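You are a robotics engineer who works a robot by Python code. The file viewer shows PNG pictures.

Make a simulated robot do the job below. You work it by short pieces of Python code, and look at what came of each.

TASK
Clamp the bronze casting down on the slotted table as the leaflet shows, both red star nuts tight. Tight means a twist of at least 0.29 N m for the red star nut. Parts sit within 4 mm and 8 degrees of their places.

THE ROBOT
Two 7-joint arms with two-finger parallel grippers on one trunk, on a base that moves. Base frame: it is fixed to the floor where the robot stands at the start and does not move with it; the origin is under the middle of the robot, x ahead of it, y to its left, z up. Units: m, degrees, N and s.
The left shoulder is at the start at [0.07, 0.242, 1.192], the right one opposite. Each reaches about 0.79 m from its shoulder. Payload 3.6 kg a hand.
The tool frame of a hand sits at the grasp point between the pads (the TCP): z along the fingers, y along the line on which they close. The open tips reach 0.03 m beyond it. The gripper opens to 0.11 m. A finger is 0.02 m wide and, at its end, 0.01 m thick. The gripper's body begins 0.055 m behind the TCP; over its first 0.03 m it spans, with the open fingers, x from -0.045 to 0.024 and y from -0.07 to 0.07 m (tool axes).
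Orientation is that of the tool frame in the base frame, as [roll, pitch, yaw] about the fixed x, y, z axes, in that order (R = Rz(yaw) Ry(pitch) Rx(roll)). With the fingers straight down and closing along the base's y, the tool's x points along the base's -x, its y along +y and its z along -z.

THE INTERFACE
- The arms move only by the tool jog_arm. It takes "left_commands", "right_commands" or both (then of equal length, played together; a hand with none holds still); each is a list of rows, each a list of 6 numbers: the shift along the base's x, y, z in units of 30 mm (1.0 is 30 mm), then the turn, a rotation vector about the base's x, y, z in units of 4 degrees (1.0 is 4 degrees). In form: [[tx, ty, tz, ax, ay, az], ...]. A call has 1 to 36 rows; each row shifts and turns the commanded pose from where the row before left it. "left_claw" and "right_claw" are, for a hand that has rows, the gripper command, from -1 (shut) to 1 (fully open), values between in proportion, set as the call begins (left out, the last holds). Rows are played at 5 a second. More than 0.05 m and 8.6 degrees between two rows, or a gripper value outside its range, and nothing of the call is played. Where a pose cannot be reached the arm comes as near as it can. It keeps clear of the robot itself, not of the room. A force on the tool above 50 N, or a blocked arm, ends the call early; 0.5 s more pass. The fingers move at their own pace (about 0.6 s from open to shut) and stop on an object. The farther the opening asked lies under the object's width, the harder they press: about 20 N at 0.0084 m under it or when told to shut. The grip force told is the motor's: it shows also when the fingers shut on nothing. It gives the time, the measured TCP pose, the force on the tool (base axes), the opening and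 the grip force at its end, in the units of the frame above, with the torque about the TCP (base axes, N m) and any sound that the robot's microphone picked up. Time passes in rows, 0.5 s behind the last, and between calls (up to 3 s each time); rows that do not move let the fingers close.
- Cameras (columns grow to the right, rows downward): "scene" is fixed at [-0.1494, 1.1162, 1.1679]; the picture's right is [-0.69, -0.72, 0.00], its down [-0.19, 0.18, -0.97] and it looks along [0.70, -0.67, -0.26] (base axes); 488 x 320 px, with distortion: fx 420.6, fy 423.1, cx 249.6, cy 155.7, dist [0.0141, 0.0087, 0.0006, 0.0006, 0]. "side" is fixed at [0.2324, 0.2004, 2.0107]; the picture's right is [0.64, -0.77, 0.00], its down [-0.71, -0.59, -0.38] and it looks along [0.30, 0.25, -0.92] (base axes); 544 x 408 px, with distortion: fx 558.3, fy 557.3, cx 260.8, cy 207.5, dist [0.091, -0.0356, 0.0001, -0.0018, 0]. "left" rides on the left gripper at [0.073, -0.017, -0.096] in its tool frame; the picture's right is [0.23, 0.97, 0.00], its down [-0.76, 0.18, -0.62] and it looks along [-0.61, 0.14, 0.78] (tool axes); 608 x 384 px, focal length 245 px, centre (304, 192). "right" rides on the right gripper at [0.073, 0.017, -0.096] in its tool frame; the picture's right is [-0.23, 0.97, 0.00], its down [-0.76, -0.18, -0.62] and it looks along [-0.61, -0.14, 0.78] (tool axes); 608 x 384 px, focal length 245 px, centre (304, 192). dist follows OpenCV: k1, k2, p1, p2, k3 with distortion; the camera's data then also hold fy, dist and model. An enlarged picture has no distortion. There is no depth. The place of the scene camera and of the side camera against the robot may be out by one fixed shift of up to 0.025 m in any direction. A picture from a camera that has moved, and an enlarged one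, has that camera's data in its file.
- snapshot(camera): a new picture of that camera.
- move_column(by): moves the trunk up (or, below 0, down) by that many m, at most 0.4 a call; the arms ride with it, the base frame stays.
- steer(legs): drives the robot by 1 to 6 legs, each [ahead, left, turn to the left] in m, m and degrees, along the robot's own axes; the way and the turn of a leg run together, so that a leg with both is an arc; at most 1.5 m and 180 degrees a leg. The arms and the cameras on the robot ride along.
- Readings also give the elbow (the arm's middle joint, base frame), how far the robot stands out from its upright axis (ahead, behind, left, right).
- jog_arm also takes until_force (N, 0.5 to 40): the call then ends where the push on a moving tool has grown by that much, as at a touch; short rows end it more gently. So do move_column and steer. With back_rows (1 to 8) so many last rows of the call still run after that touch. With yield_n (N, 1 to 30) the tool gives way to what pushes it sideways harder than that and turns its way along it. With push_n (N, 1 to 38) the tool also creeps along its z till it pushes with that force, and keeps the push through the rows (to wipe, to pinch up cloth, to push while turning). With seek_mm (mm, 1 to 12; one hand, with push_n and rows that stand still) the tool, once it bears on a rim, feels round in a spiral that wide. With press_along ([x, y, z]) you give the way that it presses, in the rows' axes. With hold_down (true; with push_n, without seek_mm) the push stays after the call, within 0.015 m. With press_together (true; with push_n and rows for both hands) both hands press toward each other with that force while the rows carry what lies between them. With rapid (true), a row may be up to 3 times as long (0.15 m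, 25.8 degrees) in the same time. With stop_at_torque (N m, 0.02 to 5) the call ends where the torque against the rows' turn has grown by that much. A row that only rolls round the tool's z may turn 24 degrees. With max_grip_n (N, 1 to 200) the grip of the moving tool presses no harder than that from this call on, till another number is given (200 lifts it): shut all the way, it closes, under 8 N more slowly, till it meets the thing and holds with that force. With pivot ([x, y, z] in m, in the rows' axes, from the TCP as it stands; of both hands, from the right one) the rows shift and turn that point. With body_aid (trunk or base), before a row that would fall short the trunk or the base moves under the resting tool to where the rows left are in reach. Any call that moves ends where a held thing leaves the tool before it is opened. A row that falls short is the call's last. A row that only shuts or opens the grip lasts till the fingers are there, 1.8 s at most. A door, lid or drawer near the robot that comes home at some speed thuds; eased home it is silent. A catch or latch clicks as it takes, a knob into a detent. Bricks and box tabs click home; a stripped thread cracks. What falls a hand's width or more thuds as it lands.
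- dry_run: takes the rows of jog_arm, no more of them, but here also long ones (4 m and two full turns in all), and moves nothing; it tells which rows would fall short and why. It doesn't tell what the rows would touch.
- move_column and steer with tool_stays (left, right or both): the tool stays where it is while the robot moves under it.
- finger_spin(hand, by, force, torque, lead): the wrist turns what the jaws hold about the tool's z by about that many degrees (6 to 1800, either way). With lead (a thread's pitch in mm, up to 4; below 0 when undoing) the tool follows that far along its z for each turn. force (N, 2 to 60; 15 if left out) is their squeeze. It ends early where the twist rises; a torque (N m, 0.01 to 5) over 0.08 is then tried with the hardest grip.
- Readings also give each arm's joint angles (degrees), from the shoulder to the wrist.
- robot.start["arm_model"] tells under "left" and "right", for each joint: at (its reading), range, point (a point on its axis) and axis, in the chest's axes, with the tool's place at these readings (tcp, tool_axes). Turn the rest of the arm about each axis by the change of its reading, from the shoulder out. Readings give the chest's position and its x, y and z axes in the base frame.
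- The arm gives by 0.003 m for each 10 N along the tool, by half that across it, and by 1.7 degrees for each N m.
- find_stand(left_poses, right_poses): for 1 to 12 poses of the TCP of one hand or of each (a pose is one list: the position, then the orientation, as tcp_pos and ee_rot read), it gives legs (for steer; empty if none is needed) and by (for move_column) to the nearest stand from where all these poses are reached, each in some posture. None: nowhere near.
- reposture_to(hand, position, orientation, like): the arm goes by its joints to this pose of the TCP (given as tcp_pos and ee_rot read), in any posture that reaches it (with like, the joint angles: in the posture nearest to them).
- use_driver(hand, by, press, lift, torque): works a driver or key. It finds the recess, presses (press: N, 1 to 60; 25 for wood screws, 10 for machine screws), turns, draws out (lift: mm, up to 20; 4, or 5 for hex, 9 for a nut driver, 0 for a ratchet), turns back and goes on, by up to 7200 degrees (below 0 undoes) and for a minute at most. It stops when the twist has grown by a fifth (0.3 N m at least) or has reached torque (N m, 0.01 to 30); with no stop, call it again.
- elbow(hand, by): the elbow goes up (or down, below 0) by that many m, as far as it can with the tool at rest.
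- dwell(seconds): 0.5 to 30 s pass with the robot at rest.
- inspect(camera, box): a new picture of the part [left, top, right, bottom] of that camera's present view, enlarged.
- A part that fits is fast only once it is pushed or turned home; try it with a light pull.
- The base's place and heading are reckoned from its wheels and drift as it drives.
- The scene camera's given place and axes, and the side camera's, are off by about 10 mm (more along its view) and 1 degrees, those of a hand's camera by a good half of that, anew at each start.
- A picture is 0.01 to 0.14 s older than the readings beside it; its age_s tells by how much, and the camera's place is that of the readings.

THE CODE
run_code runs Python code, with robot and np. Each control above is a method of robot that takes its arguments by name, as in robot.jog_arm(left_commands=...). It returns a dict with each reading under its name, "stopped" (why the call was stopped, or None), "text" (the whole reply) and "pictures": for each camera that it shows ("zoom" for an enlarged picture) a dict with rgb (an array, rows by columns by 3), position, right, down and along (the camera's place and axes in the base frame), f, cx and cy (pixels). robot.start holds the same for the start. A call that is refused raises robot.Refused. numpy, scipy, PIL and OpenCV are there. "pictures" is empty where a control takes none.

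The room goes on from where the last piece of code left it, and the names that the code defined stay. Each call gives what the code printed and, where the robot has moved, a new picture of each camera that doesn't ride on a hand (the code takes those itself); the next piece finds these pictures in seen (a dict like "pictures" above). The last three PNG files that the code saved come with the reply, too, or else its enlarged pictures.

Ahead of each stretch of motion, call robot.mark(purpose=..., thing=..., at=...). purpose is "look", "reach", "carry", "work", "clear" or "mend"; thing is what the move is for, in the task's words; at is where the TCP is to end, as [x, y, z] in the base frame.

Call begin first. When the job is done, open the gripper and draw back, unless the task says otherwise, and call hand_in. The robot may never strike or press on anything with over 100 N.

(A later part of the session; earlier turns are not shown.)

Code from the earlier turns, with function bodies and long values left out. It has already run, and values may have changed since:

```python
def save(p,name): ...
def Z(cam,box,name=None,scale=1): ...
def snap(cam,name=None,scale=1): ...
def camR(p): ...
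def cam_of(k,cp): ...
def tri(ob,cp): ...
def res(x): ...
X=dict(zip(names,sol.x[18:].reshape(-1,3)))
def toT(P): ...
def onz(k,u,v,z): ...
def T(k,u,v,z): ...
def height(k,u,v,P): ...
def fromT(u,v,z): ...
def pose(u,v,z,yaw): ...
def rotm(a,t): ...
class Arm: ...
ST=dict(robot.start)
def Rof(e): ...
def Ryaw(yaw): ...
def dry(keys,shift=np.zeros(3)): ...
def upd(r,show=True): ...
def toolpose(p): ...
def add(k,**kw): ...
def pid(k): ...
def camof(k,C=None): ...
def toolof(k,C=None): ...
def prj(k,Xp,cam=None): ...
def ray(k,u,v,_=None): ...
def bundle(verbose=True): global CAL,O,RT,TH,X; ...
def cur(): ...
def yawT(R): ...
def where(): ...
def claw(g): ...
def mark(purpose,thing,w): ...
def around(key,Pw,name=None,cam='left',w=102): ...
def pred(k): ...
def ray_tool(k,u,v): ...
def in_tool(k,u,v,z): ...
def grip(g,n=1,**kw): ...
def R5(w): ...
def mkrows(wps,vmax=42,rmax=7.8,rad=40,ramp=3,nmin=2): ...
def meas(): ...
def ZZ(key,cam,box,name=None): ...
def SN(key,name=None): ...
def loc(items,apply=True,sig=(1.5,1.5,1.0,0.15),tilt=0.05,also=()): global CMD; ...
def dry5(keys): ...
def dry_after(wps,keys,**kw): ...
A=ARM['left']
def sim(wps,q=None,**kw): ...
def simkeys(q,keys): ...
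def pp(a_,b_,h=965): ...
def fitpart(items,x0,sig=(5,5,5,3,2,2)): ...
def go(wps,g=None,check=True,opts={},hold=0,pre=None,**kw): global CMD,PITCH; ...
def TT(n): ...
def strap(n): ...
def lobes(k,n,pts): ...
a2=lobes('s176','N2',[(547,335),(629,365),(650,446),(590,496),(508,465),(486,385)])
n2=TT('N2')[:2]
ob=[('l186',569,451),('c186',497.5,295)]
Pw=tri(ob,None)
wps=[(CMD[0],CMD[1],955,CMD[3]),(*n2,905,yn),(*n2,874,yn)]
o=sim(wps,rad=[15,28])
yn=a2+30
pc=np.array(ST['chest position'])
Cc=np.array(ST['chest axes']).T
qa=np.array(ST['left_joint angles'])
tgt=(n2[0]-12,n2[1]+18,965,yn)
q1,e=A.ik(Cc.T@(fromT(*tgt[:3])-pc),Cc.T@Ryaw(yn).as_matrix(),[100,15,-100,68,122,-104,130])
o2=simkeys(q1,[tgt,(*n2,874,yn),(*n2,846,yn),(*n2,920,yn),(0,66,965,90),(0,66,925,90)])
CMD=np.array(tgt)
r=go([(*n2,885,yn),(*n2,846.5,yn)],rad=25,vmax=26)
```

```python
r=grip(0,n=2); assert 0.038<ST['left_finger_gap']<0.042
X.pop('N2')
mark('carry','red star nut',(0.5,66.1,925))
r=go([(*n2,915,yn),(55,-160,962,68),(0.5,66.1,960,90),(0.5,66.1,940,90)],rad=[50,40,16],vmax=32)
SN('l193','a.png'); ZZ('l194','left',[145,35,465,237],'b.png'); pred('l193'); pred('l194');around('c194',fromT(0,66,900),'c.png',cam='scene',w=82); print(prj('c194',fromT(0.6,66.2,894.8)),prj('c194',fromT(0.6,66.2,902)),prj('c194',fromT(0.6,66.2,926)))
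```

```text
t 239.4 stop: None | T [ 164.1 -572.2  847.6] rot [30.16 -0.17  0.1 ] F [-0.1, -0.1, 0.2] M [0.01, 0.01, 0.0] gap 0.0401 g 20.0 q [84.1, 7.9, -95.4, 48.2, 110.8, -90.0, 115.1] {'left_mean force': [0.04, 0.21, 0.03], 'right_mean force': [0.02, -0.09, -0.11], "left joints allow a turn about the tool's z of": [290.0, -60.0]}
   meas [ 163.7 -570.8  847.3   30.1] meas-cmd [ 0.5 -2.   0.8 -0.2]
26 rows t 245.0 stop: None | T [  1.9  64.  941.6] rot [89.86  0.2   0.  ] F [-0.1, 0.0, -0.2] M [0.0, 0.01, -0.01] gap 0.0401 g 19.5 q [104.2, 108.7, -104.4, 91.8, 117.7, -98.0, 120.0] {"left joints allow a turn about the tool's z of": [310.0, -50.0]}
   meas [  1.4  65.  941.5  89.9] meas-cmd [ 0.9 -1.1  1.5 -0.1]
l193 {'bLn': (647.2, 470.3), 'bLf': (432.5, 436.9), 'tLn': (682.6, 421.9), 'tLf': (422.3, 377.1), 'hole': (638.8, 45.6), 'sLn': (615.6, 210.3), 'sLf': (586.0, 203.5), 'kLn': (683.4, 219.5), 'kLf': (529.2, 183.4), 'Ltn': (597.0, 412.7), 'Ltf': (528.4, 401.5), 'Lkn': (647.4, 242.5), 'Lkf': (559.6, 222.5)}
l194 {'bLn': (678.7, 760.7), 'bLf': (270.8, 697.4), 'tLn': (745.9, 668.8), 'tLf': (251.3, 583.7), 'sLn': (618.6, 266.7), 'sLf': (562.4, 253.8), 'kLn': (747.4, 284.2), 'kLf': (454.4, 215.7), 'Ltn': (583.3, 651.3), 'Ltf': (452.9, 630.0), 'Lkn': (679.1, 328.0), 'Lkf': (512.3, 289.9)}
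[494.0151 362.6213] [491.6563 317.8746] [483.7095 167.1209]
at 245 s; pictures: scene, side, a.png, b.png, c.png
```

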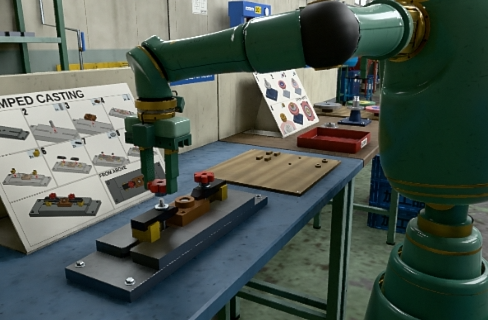

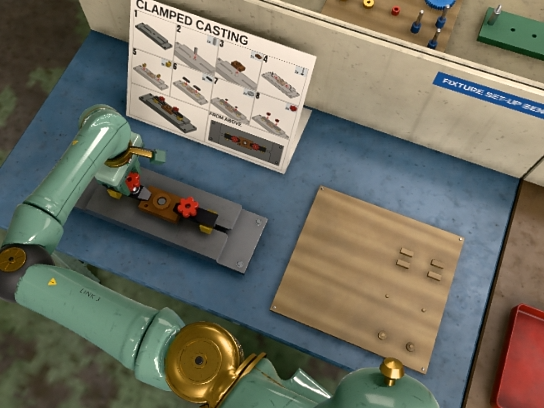

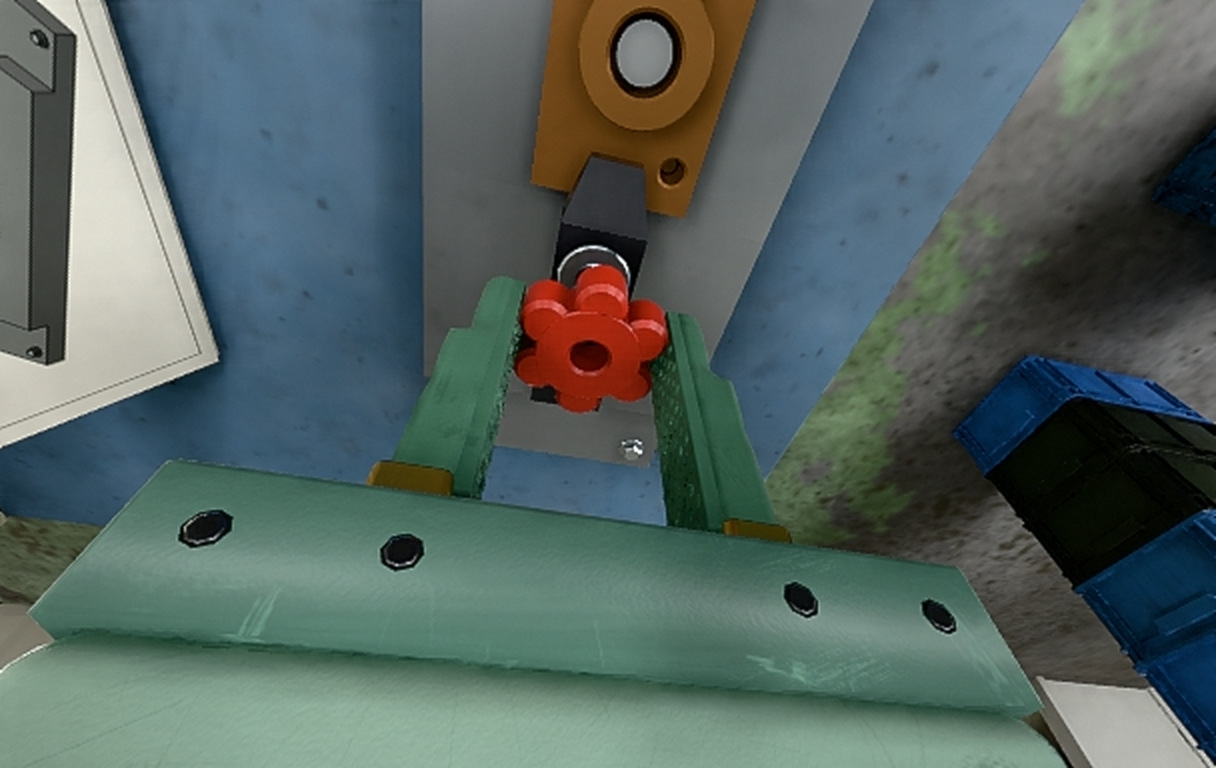

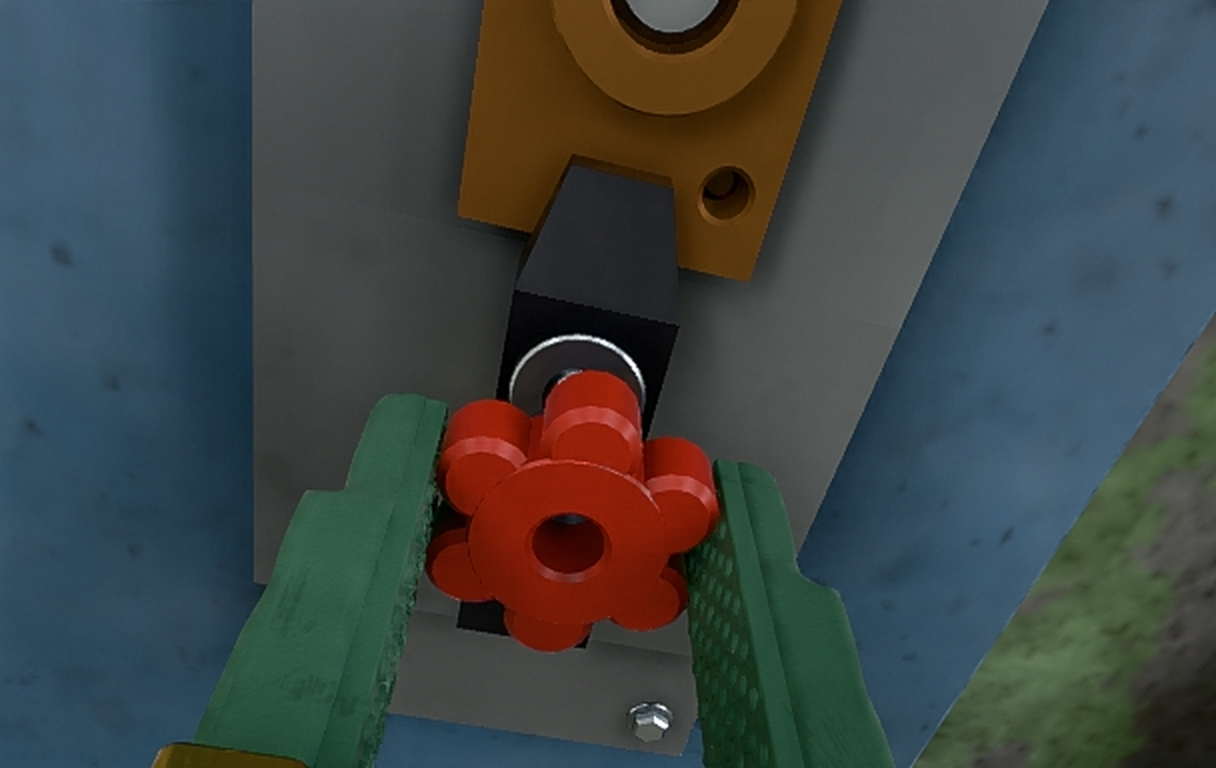

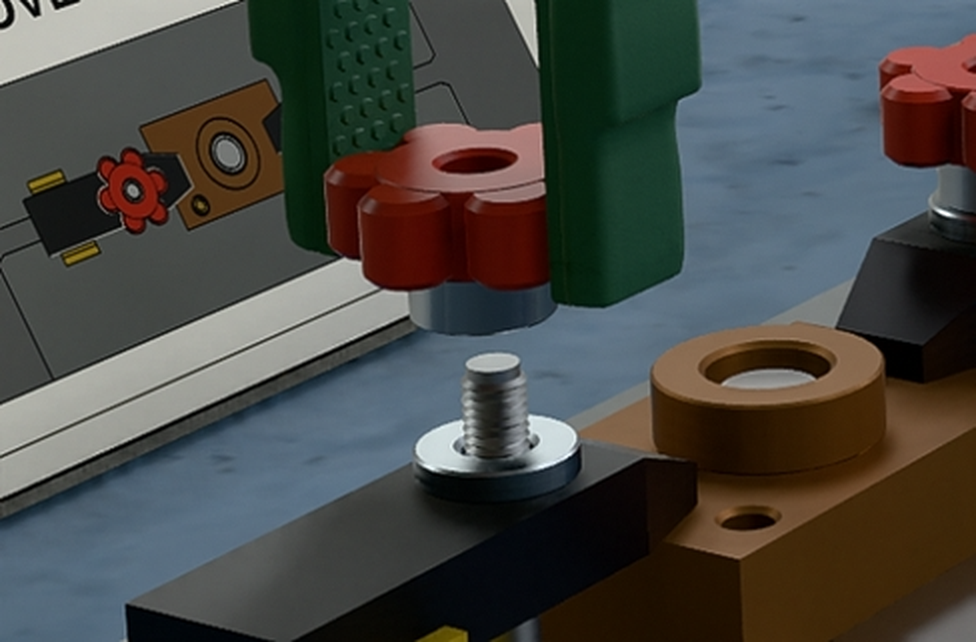

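```python
x=loc([('l194','kLn',751,282),('l194','kLf',458,215),('l194','Lkn',680,326),('l194','Lkf',515,290),('l194','Ltn',586,648),('l194','Ltf',456,627),('l194','tLf',254,582),('l194','bLn',682,757)],apply=False,sig=(2,2,1.5,0.4),tilt=0.15)
ob=[('l194',568.5,546.5),('c194',475.5,160.5)]; Pw=tri(ob,None); pw=toT(Pw)*1000; print(pw,[prj(k,Pw)-[u,v] for k,u,v in ob], 'in tool',in_tool('l194',568.5,546.5,x[2]-pw[2]))
print('hub',prj('c194',Pw-[0,0,0.024]))
bl=np.array([0.6,66.2]); assert np.hypot(pw[0]-bl[0],pw[1]-bl[1])<3
CMD=x[:4].copy(); u_,v_,z_,y_=CMD+[bl[0]-pw[0],bl[1]-pw[1],894.8+24-pw[2],0]; print('nut bottom meets bolt top at',z_,'seat at',z_-13)
ZT=z_; UV=(u_,v_)
r=go([(u_,v_,CMD[2]-4,y_),(u_,v_,z_-10,y_)],rad=1.5,vmax=2.0,ramp=0,opts=dict(until_force=3))
around('c195',fromT(0,66,900),'c.png',cam='scene',w=82); ZZ('l195','left',[145,35,465,237],'b.png'); pred('l195')
```

```text
loc [  1.    66.08 940.89  89.87   0.07   0.01] minus cmd [ 0.5  -0.02  0.89 -0.13] res [-1.7  0.4 -0.6 -0.3  1.4  0.1  0.3 -1.5  0.1  0.7  0.2  0.6  1.  -0.  -1.   1.1]
[  1.2529  66.8331 927.055 ] [array([-1.5429,  0.8197]), array([1.6765, 0.4264])] in tool [-0.5445 -0.0641 13.8312]
hub [485.1821 311.8317]
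nut bottom meets bolt top at 932.6311952068595 seat at 919.6311952068595
10 rows t 247.7 stop: stopped in row 10 (left hand): the force on the tool changed by as much as was asked; the commanded pose now lies on the row's line, as far along as the tool got | T [  1.6  64.  926.5] rot [89.96  0.2   0.  ] F [-0.2, -1.1, -0.7] M [0.02, -0.01, 0.0] gap 0.0401 g 20.2 q [103.5, 108.2, -107.0, 91.3, 116.2, -93.8, 118.2] {"left joints allow a turn about the tool's z of": [300.0, -50.0], 'stopped in row 10 (left hand)': "the force on the tool changed by as much as was asked; the commanded pose now lies on the row's line, as far along as the tool got"}
   meas [  1.2  64.5 925.7  89.9] meas-cmd [ 0.8 -1.   3.1  0. ]
   !! stopped; CMD set to measured
l195 {'bLf': (261.5, 733.7), 'tLn': (753.3, 708.4), 'tLf': (238.7, 623.6), 'sLn': (621.2, 300.5), 'sLf': (562.0, 287.3), 'kLn': (758.0, 322.8), 'kLf': (447.1, 252.4), 'Ltn': (584.5, 700.9), 'Ltf': (447.6, 679.8), 'Lkn': (686.1, 372.2), 'Lkf': (508.4, 333.2)}
at 248 s; pictures: scene, side, c.png, b.png
```

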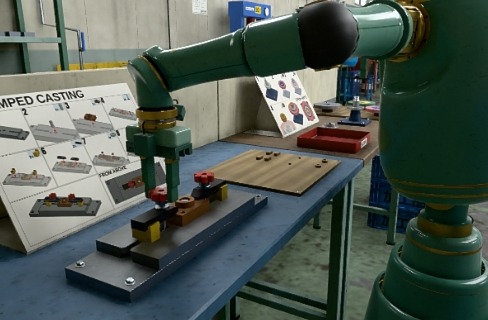

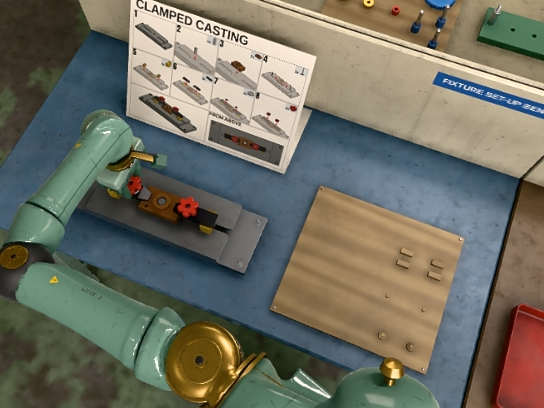

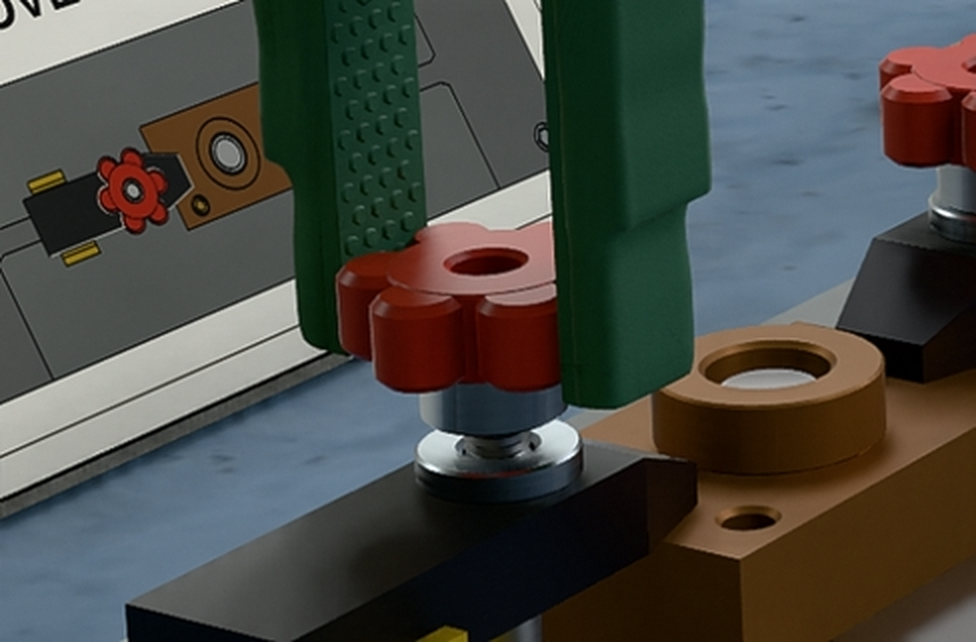

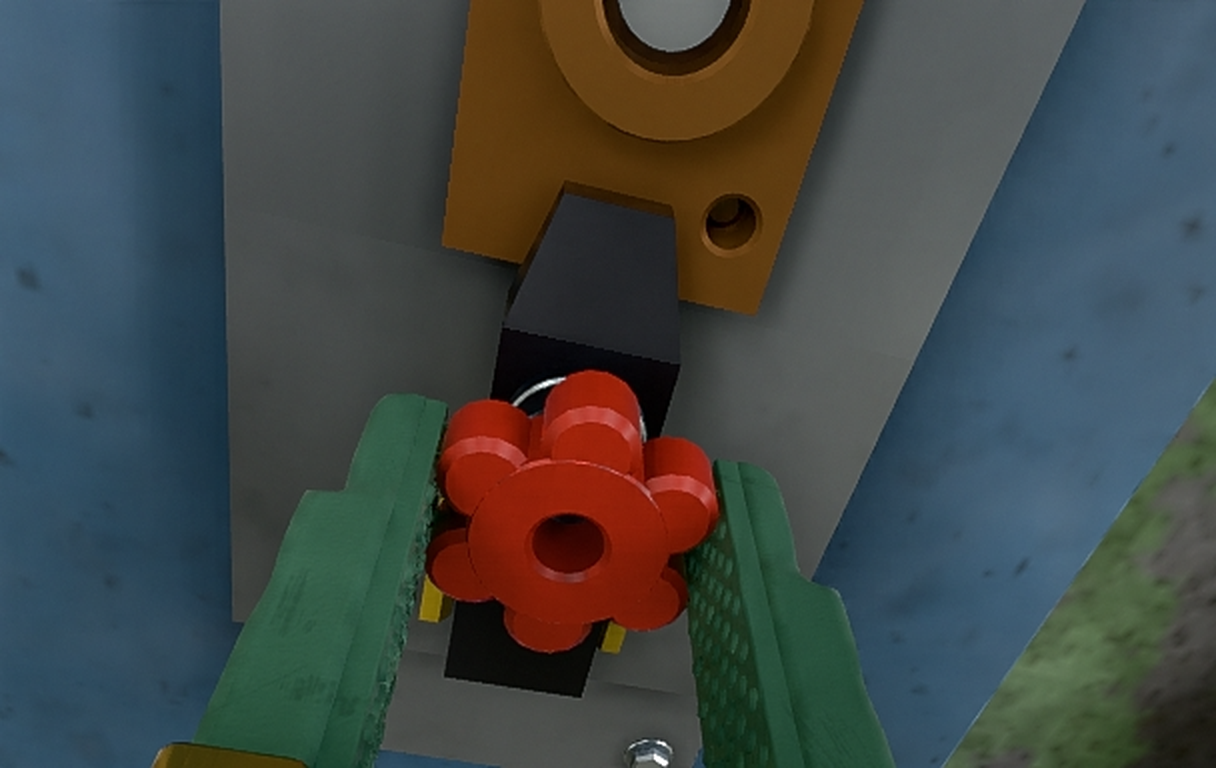

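```python
x=loc([('l195','kLn',755,314),('l195','kLf',442,245),('l195','Lkn',681,365),('l195','Lkf',503,327),('l195','Ltn',582,697),('l195','Ltf',444,676),('l195','tLf',233,621)],sig=(1.5,1.5,1,0.3),tilt=0.08)
mark('work','red star nut',(0.5,66.6,919))
r=go([(0.5,66.6,CMD[2]-0.5,CMD[3]-60)],ramp=0,opts=dict(stop_at_torque=0.2))
if not r['stopped']:
    r=robot.finger_spin(hand='left',by=1800,lead=1.5,torque=0.42); upd(r); print(r['text'][-200:])
    m=meas(); print(m); CMD=np.array([0.5,66.4,m[2],m[3]])
around('c196',fromT(0,66,900),'c.png',cam='scene',w=82); ZZ('l196','left',[145,35,465,237],'b.png'); pred('l196')
```

```text
loc [  0.16  65.6  925.53  89.84  -0.     0.02] minus cmd [-1.03  1.14 -0.19 -0.07] res [-0.4  1.7 -0.6 -0.   1.   0.1  0.  -1.2 -0.7  0.2 -0.4  0.   1.6 -0.5]
8 rows t 249.6 stop: None | T [  1.5  64.6 926.1] rot [30.15  0.55  0.14] F [-2.0, -0.8, 1.3] M [-0.1, 0.14, 0.04] gap 0.0399 g 20.1 q [107.7, 108.6, -109.1, 91.2, 115.9, -96.4, 59.4] {"left joints allow a turn about the tool's z of": [240.0, -110.0]}
   meas [  0.9  65.  925.8  30.1] meas-cmd [ 0.4 -1.6  0.8  0.3]
t 311.3 stop: the twist at the wrist rose to the torque asked for | T [  0.1  64.6 920.1] rot [-49.34   0.15  -0.13] F [0.1, -0.7, 0.2] M [0.0, -0.04, -0.03] gap 0.0611 g 0.1 q [27.9, 111.2, -61.0, 90.8, 131.3, -61.4, -38.6] {'left_mean force': [-0.74, 0.18, 0.74], 'right_mean force': [0.01, 0.17, 0.05], 'fingers rolled': 1406.0, 'strokes': 10}
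0777, 1.1914]
chest axes: [[0.9897, -0.0004, -0.1435], [0.0003, 1.0, -0.0002], [0.1435, 0.0001, 0.9897]]
fingers rolled: 1406.0
strokes: 10
stopped: the twist at the wrist rose to the torque asked for
[  0.78    65.3589 920.3026 -49.3499]
l196 {'tLf': (1151.8, 352.2), 'hole': (343.0, 509.3), 'sLn': (514.1, 356.4), 'sLf': (551.2, 400.3), 'sRn': (167.1, 604.0), 'sRf': (207.6, 633.9), 'kLn': (380.9, 344.0), 'kLf': (574.1, 551.0), 'kRn': (75.1, 583.3), 'kRf': (278.6, 729.7), 'Ltn': (876.2, 117.3), 'Ltf': (964.7, 291.5), 'Lkn': (441.4, 426.9), 'Lkf': (552.1, 544.7)}
at 311 s; pictures: scene, side, c.png, b.png
```

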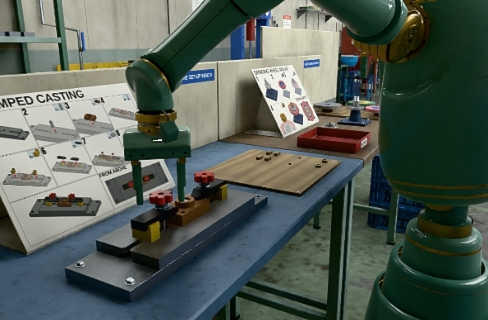

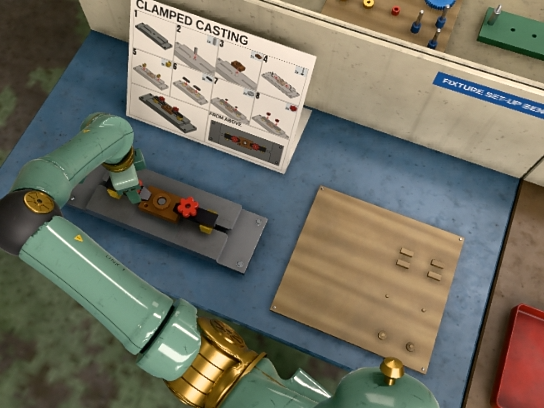

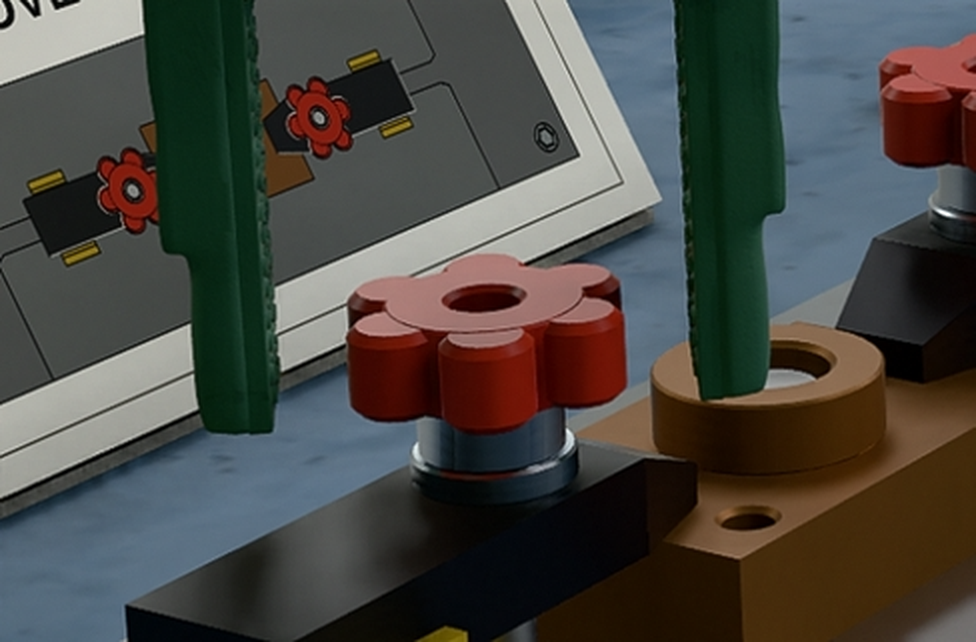

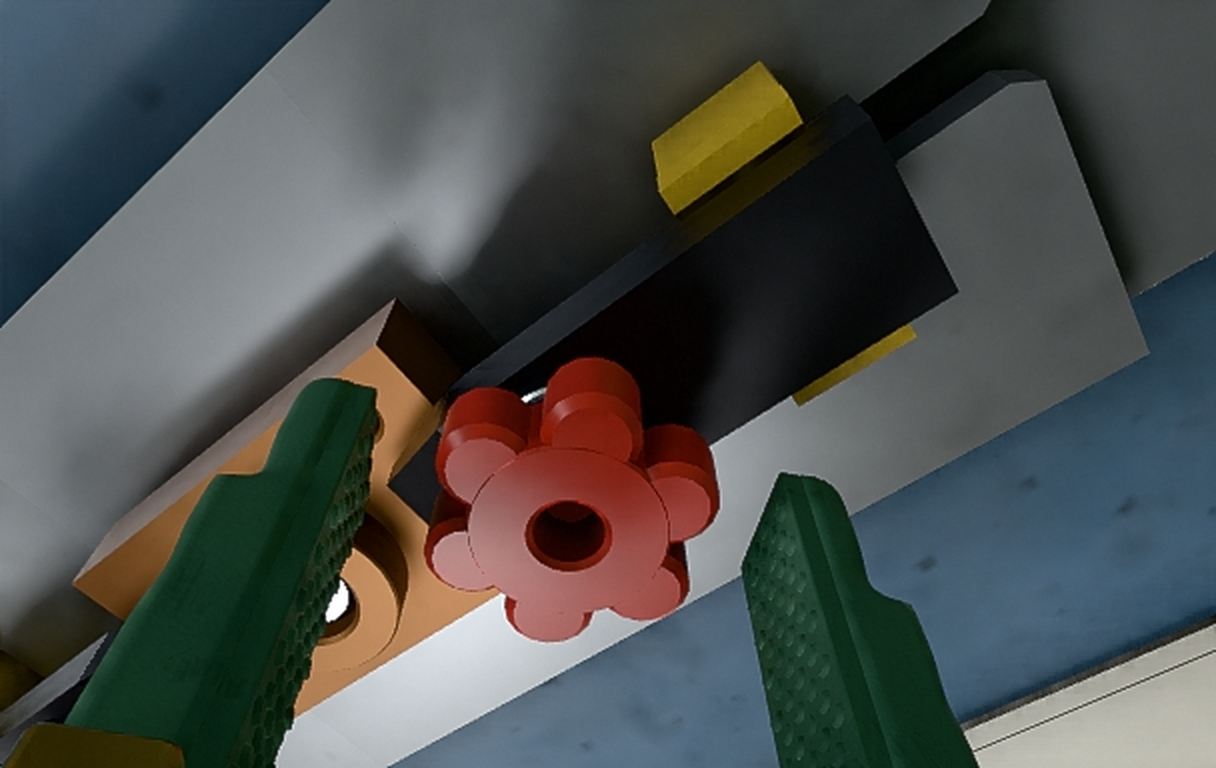

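```python
wps=[(CMD[0],CMD[1],975,CMD[3]),(-85,110,1030,CMD[3])]
print(sim(wps,rad=25)[-1])
mark('clear','red star nut',wps[-1])
r=go(wps,g=110,rad=25,vmax=32)
around('s200',fromT(0,0,875),'a.png',cam='side',w=140); around('c200',fromT(0,10,870),'b.png',cam='scene',w=125); SN('l200','c.png');
```

```text
[ 40. 131. -72.  96. 145. -70. -52.   0.]
9 rows t 313.6 stop: None | T [ -85.2  108.4 1031.9] rot [-49.34   0.15  -0.13] F [-0.4, 0.0, 0.7] M [0.01, 0.01, -0.02] gap 0.1103 g 0.0 q [40.9, 131.2, -72.0, 96.4, 145.1, -71.1, -51.2] {"left joints allow a turn about the tool's z of": [180.0, -240.0]}
   meas [ -85.   108.6 1031.6  -49.3] meas-cmd [ 0.  -1.4  1.6  0. ]
at 314 s; pictures: scene, side, a.png, b.png, c.png
```

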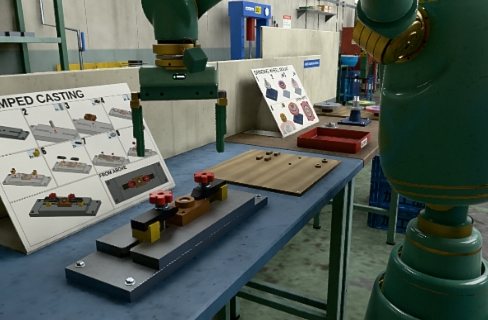

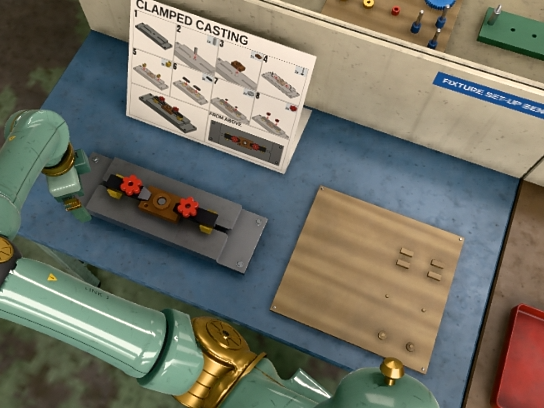

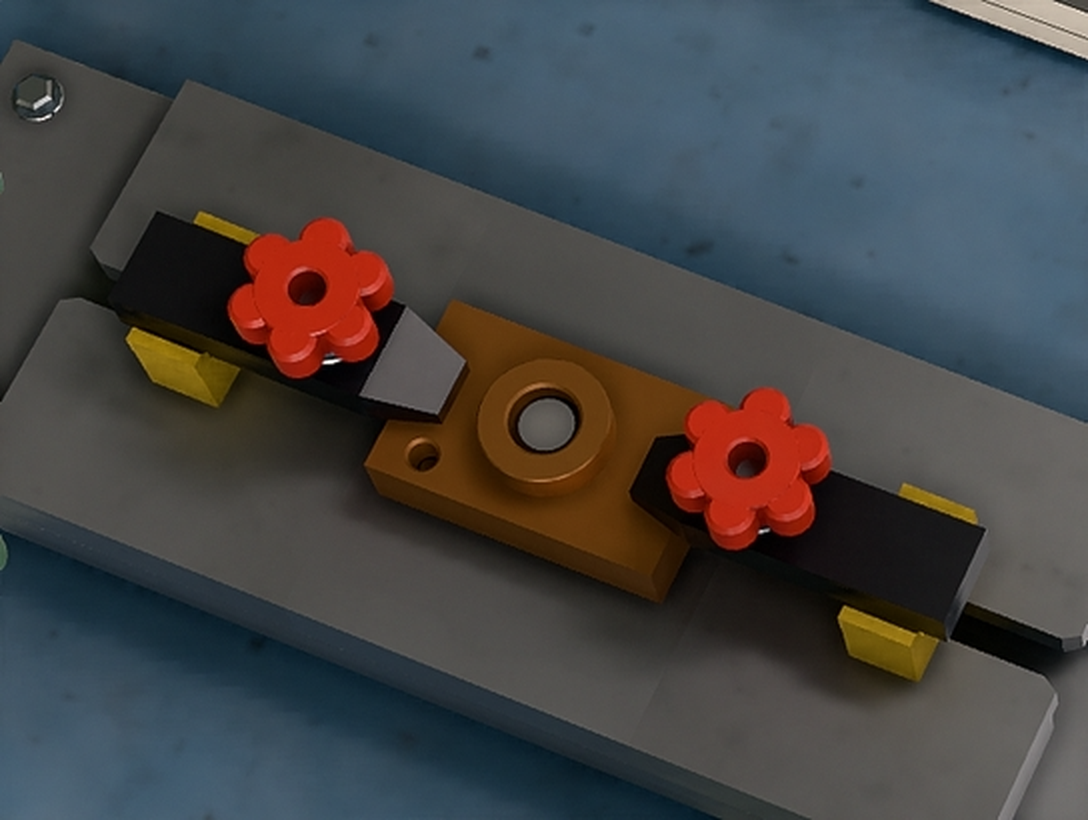

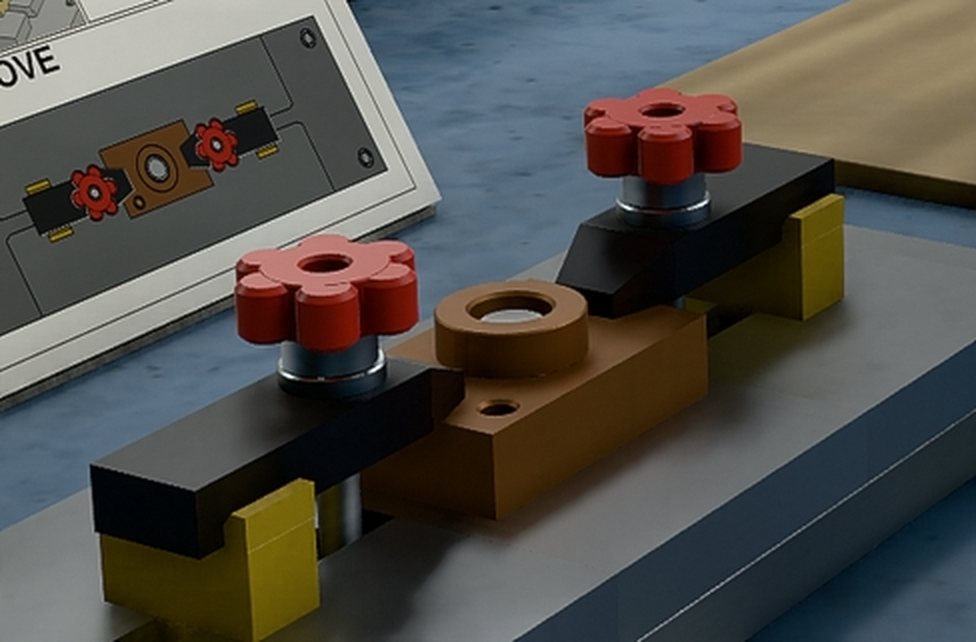

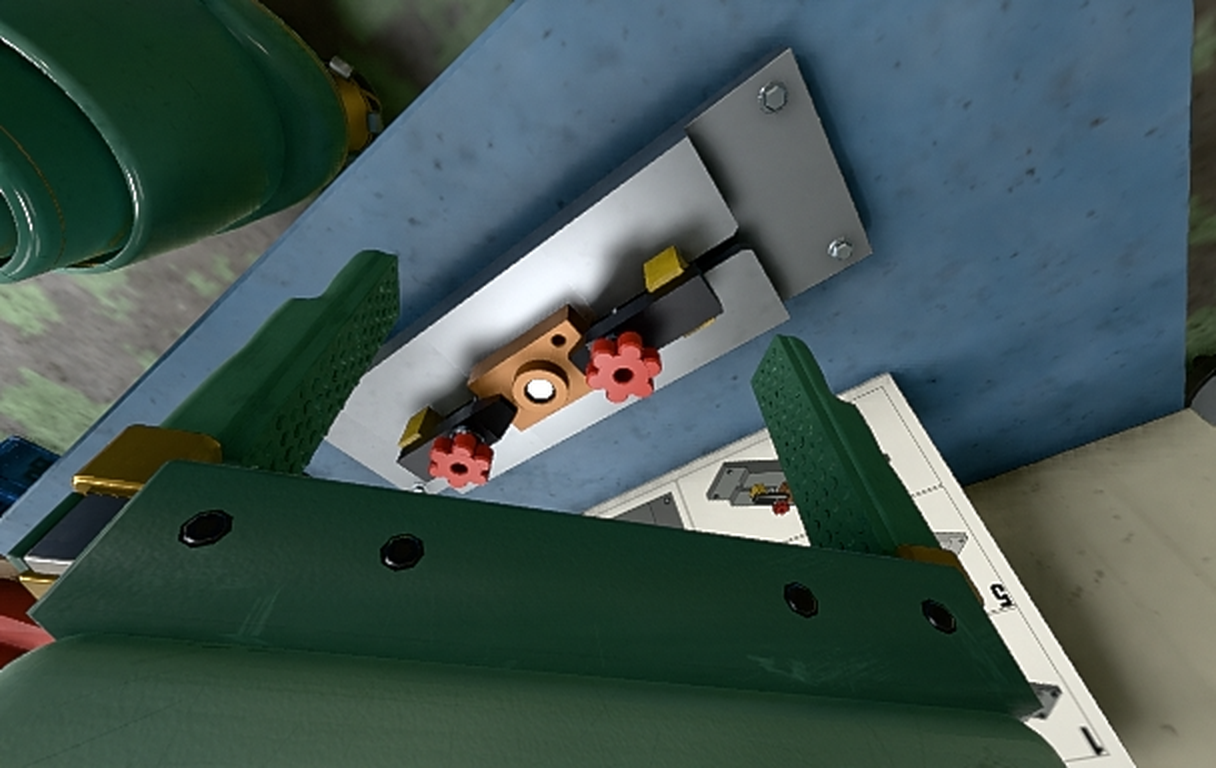

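```python
for n,ob,want in [('left nut',[('s200',307,287),('c200',325,264)],(0,66,905.8)),('right nut',[('s200',747,458),('c200',662,110)],(0,-66,905.8)),
 ('left strap tail',[('s200',157,211),('c200',90,464)],(15,130,876.9)),('right strap tail',[('s200',943,622),('c200',834,159)],(-15,-130,876.9)),
 ('left heel',[('s200',125,339),('c200',246,520)],(-22,123,868.9)),('right heel',[('s200',910,648),('c200',843,196)],(-22,-123,868.9)),
 ('casting',[('s200',364,464),('c200',494,434)],(-28,45,860.9)),('casting',[('s200',651,576),('c200',707,314)],(-28,-45,860.9))]:
    p=toT(tri(ob,None))*1000; print(n,p.round(1),'off',np.linalg.norm(p-want).round(1))
```

```text
left nut [  0.5  67.6 905.4] off 1.8
right nut [  0.4 -67.6 905.6] off 1.7
left strap tail [ 15.  130.5 876.6] off 0.6
right strap tail [ -13.8 -130.3  876.3] off 1.3
left heel [-21.9 123.2 868.8] off 0.2
right heel [ -21.6 -123.1  868.6] off 0.5
casting [-28.2  45.1 861.1] off 0.3
casting [-27.8 -45.1 860.9] off 0.2
at 314 s; pictures: none, as the robot has not moved
```

Request:
hand_in()

```text
Handed in.
```

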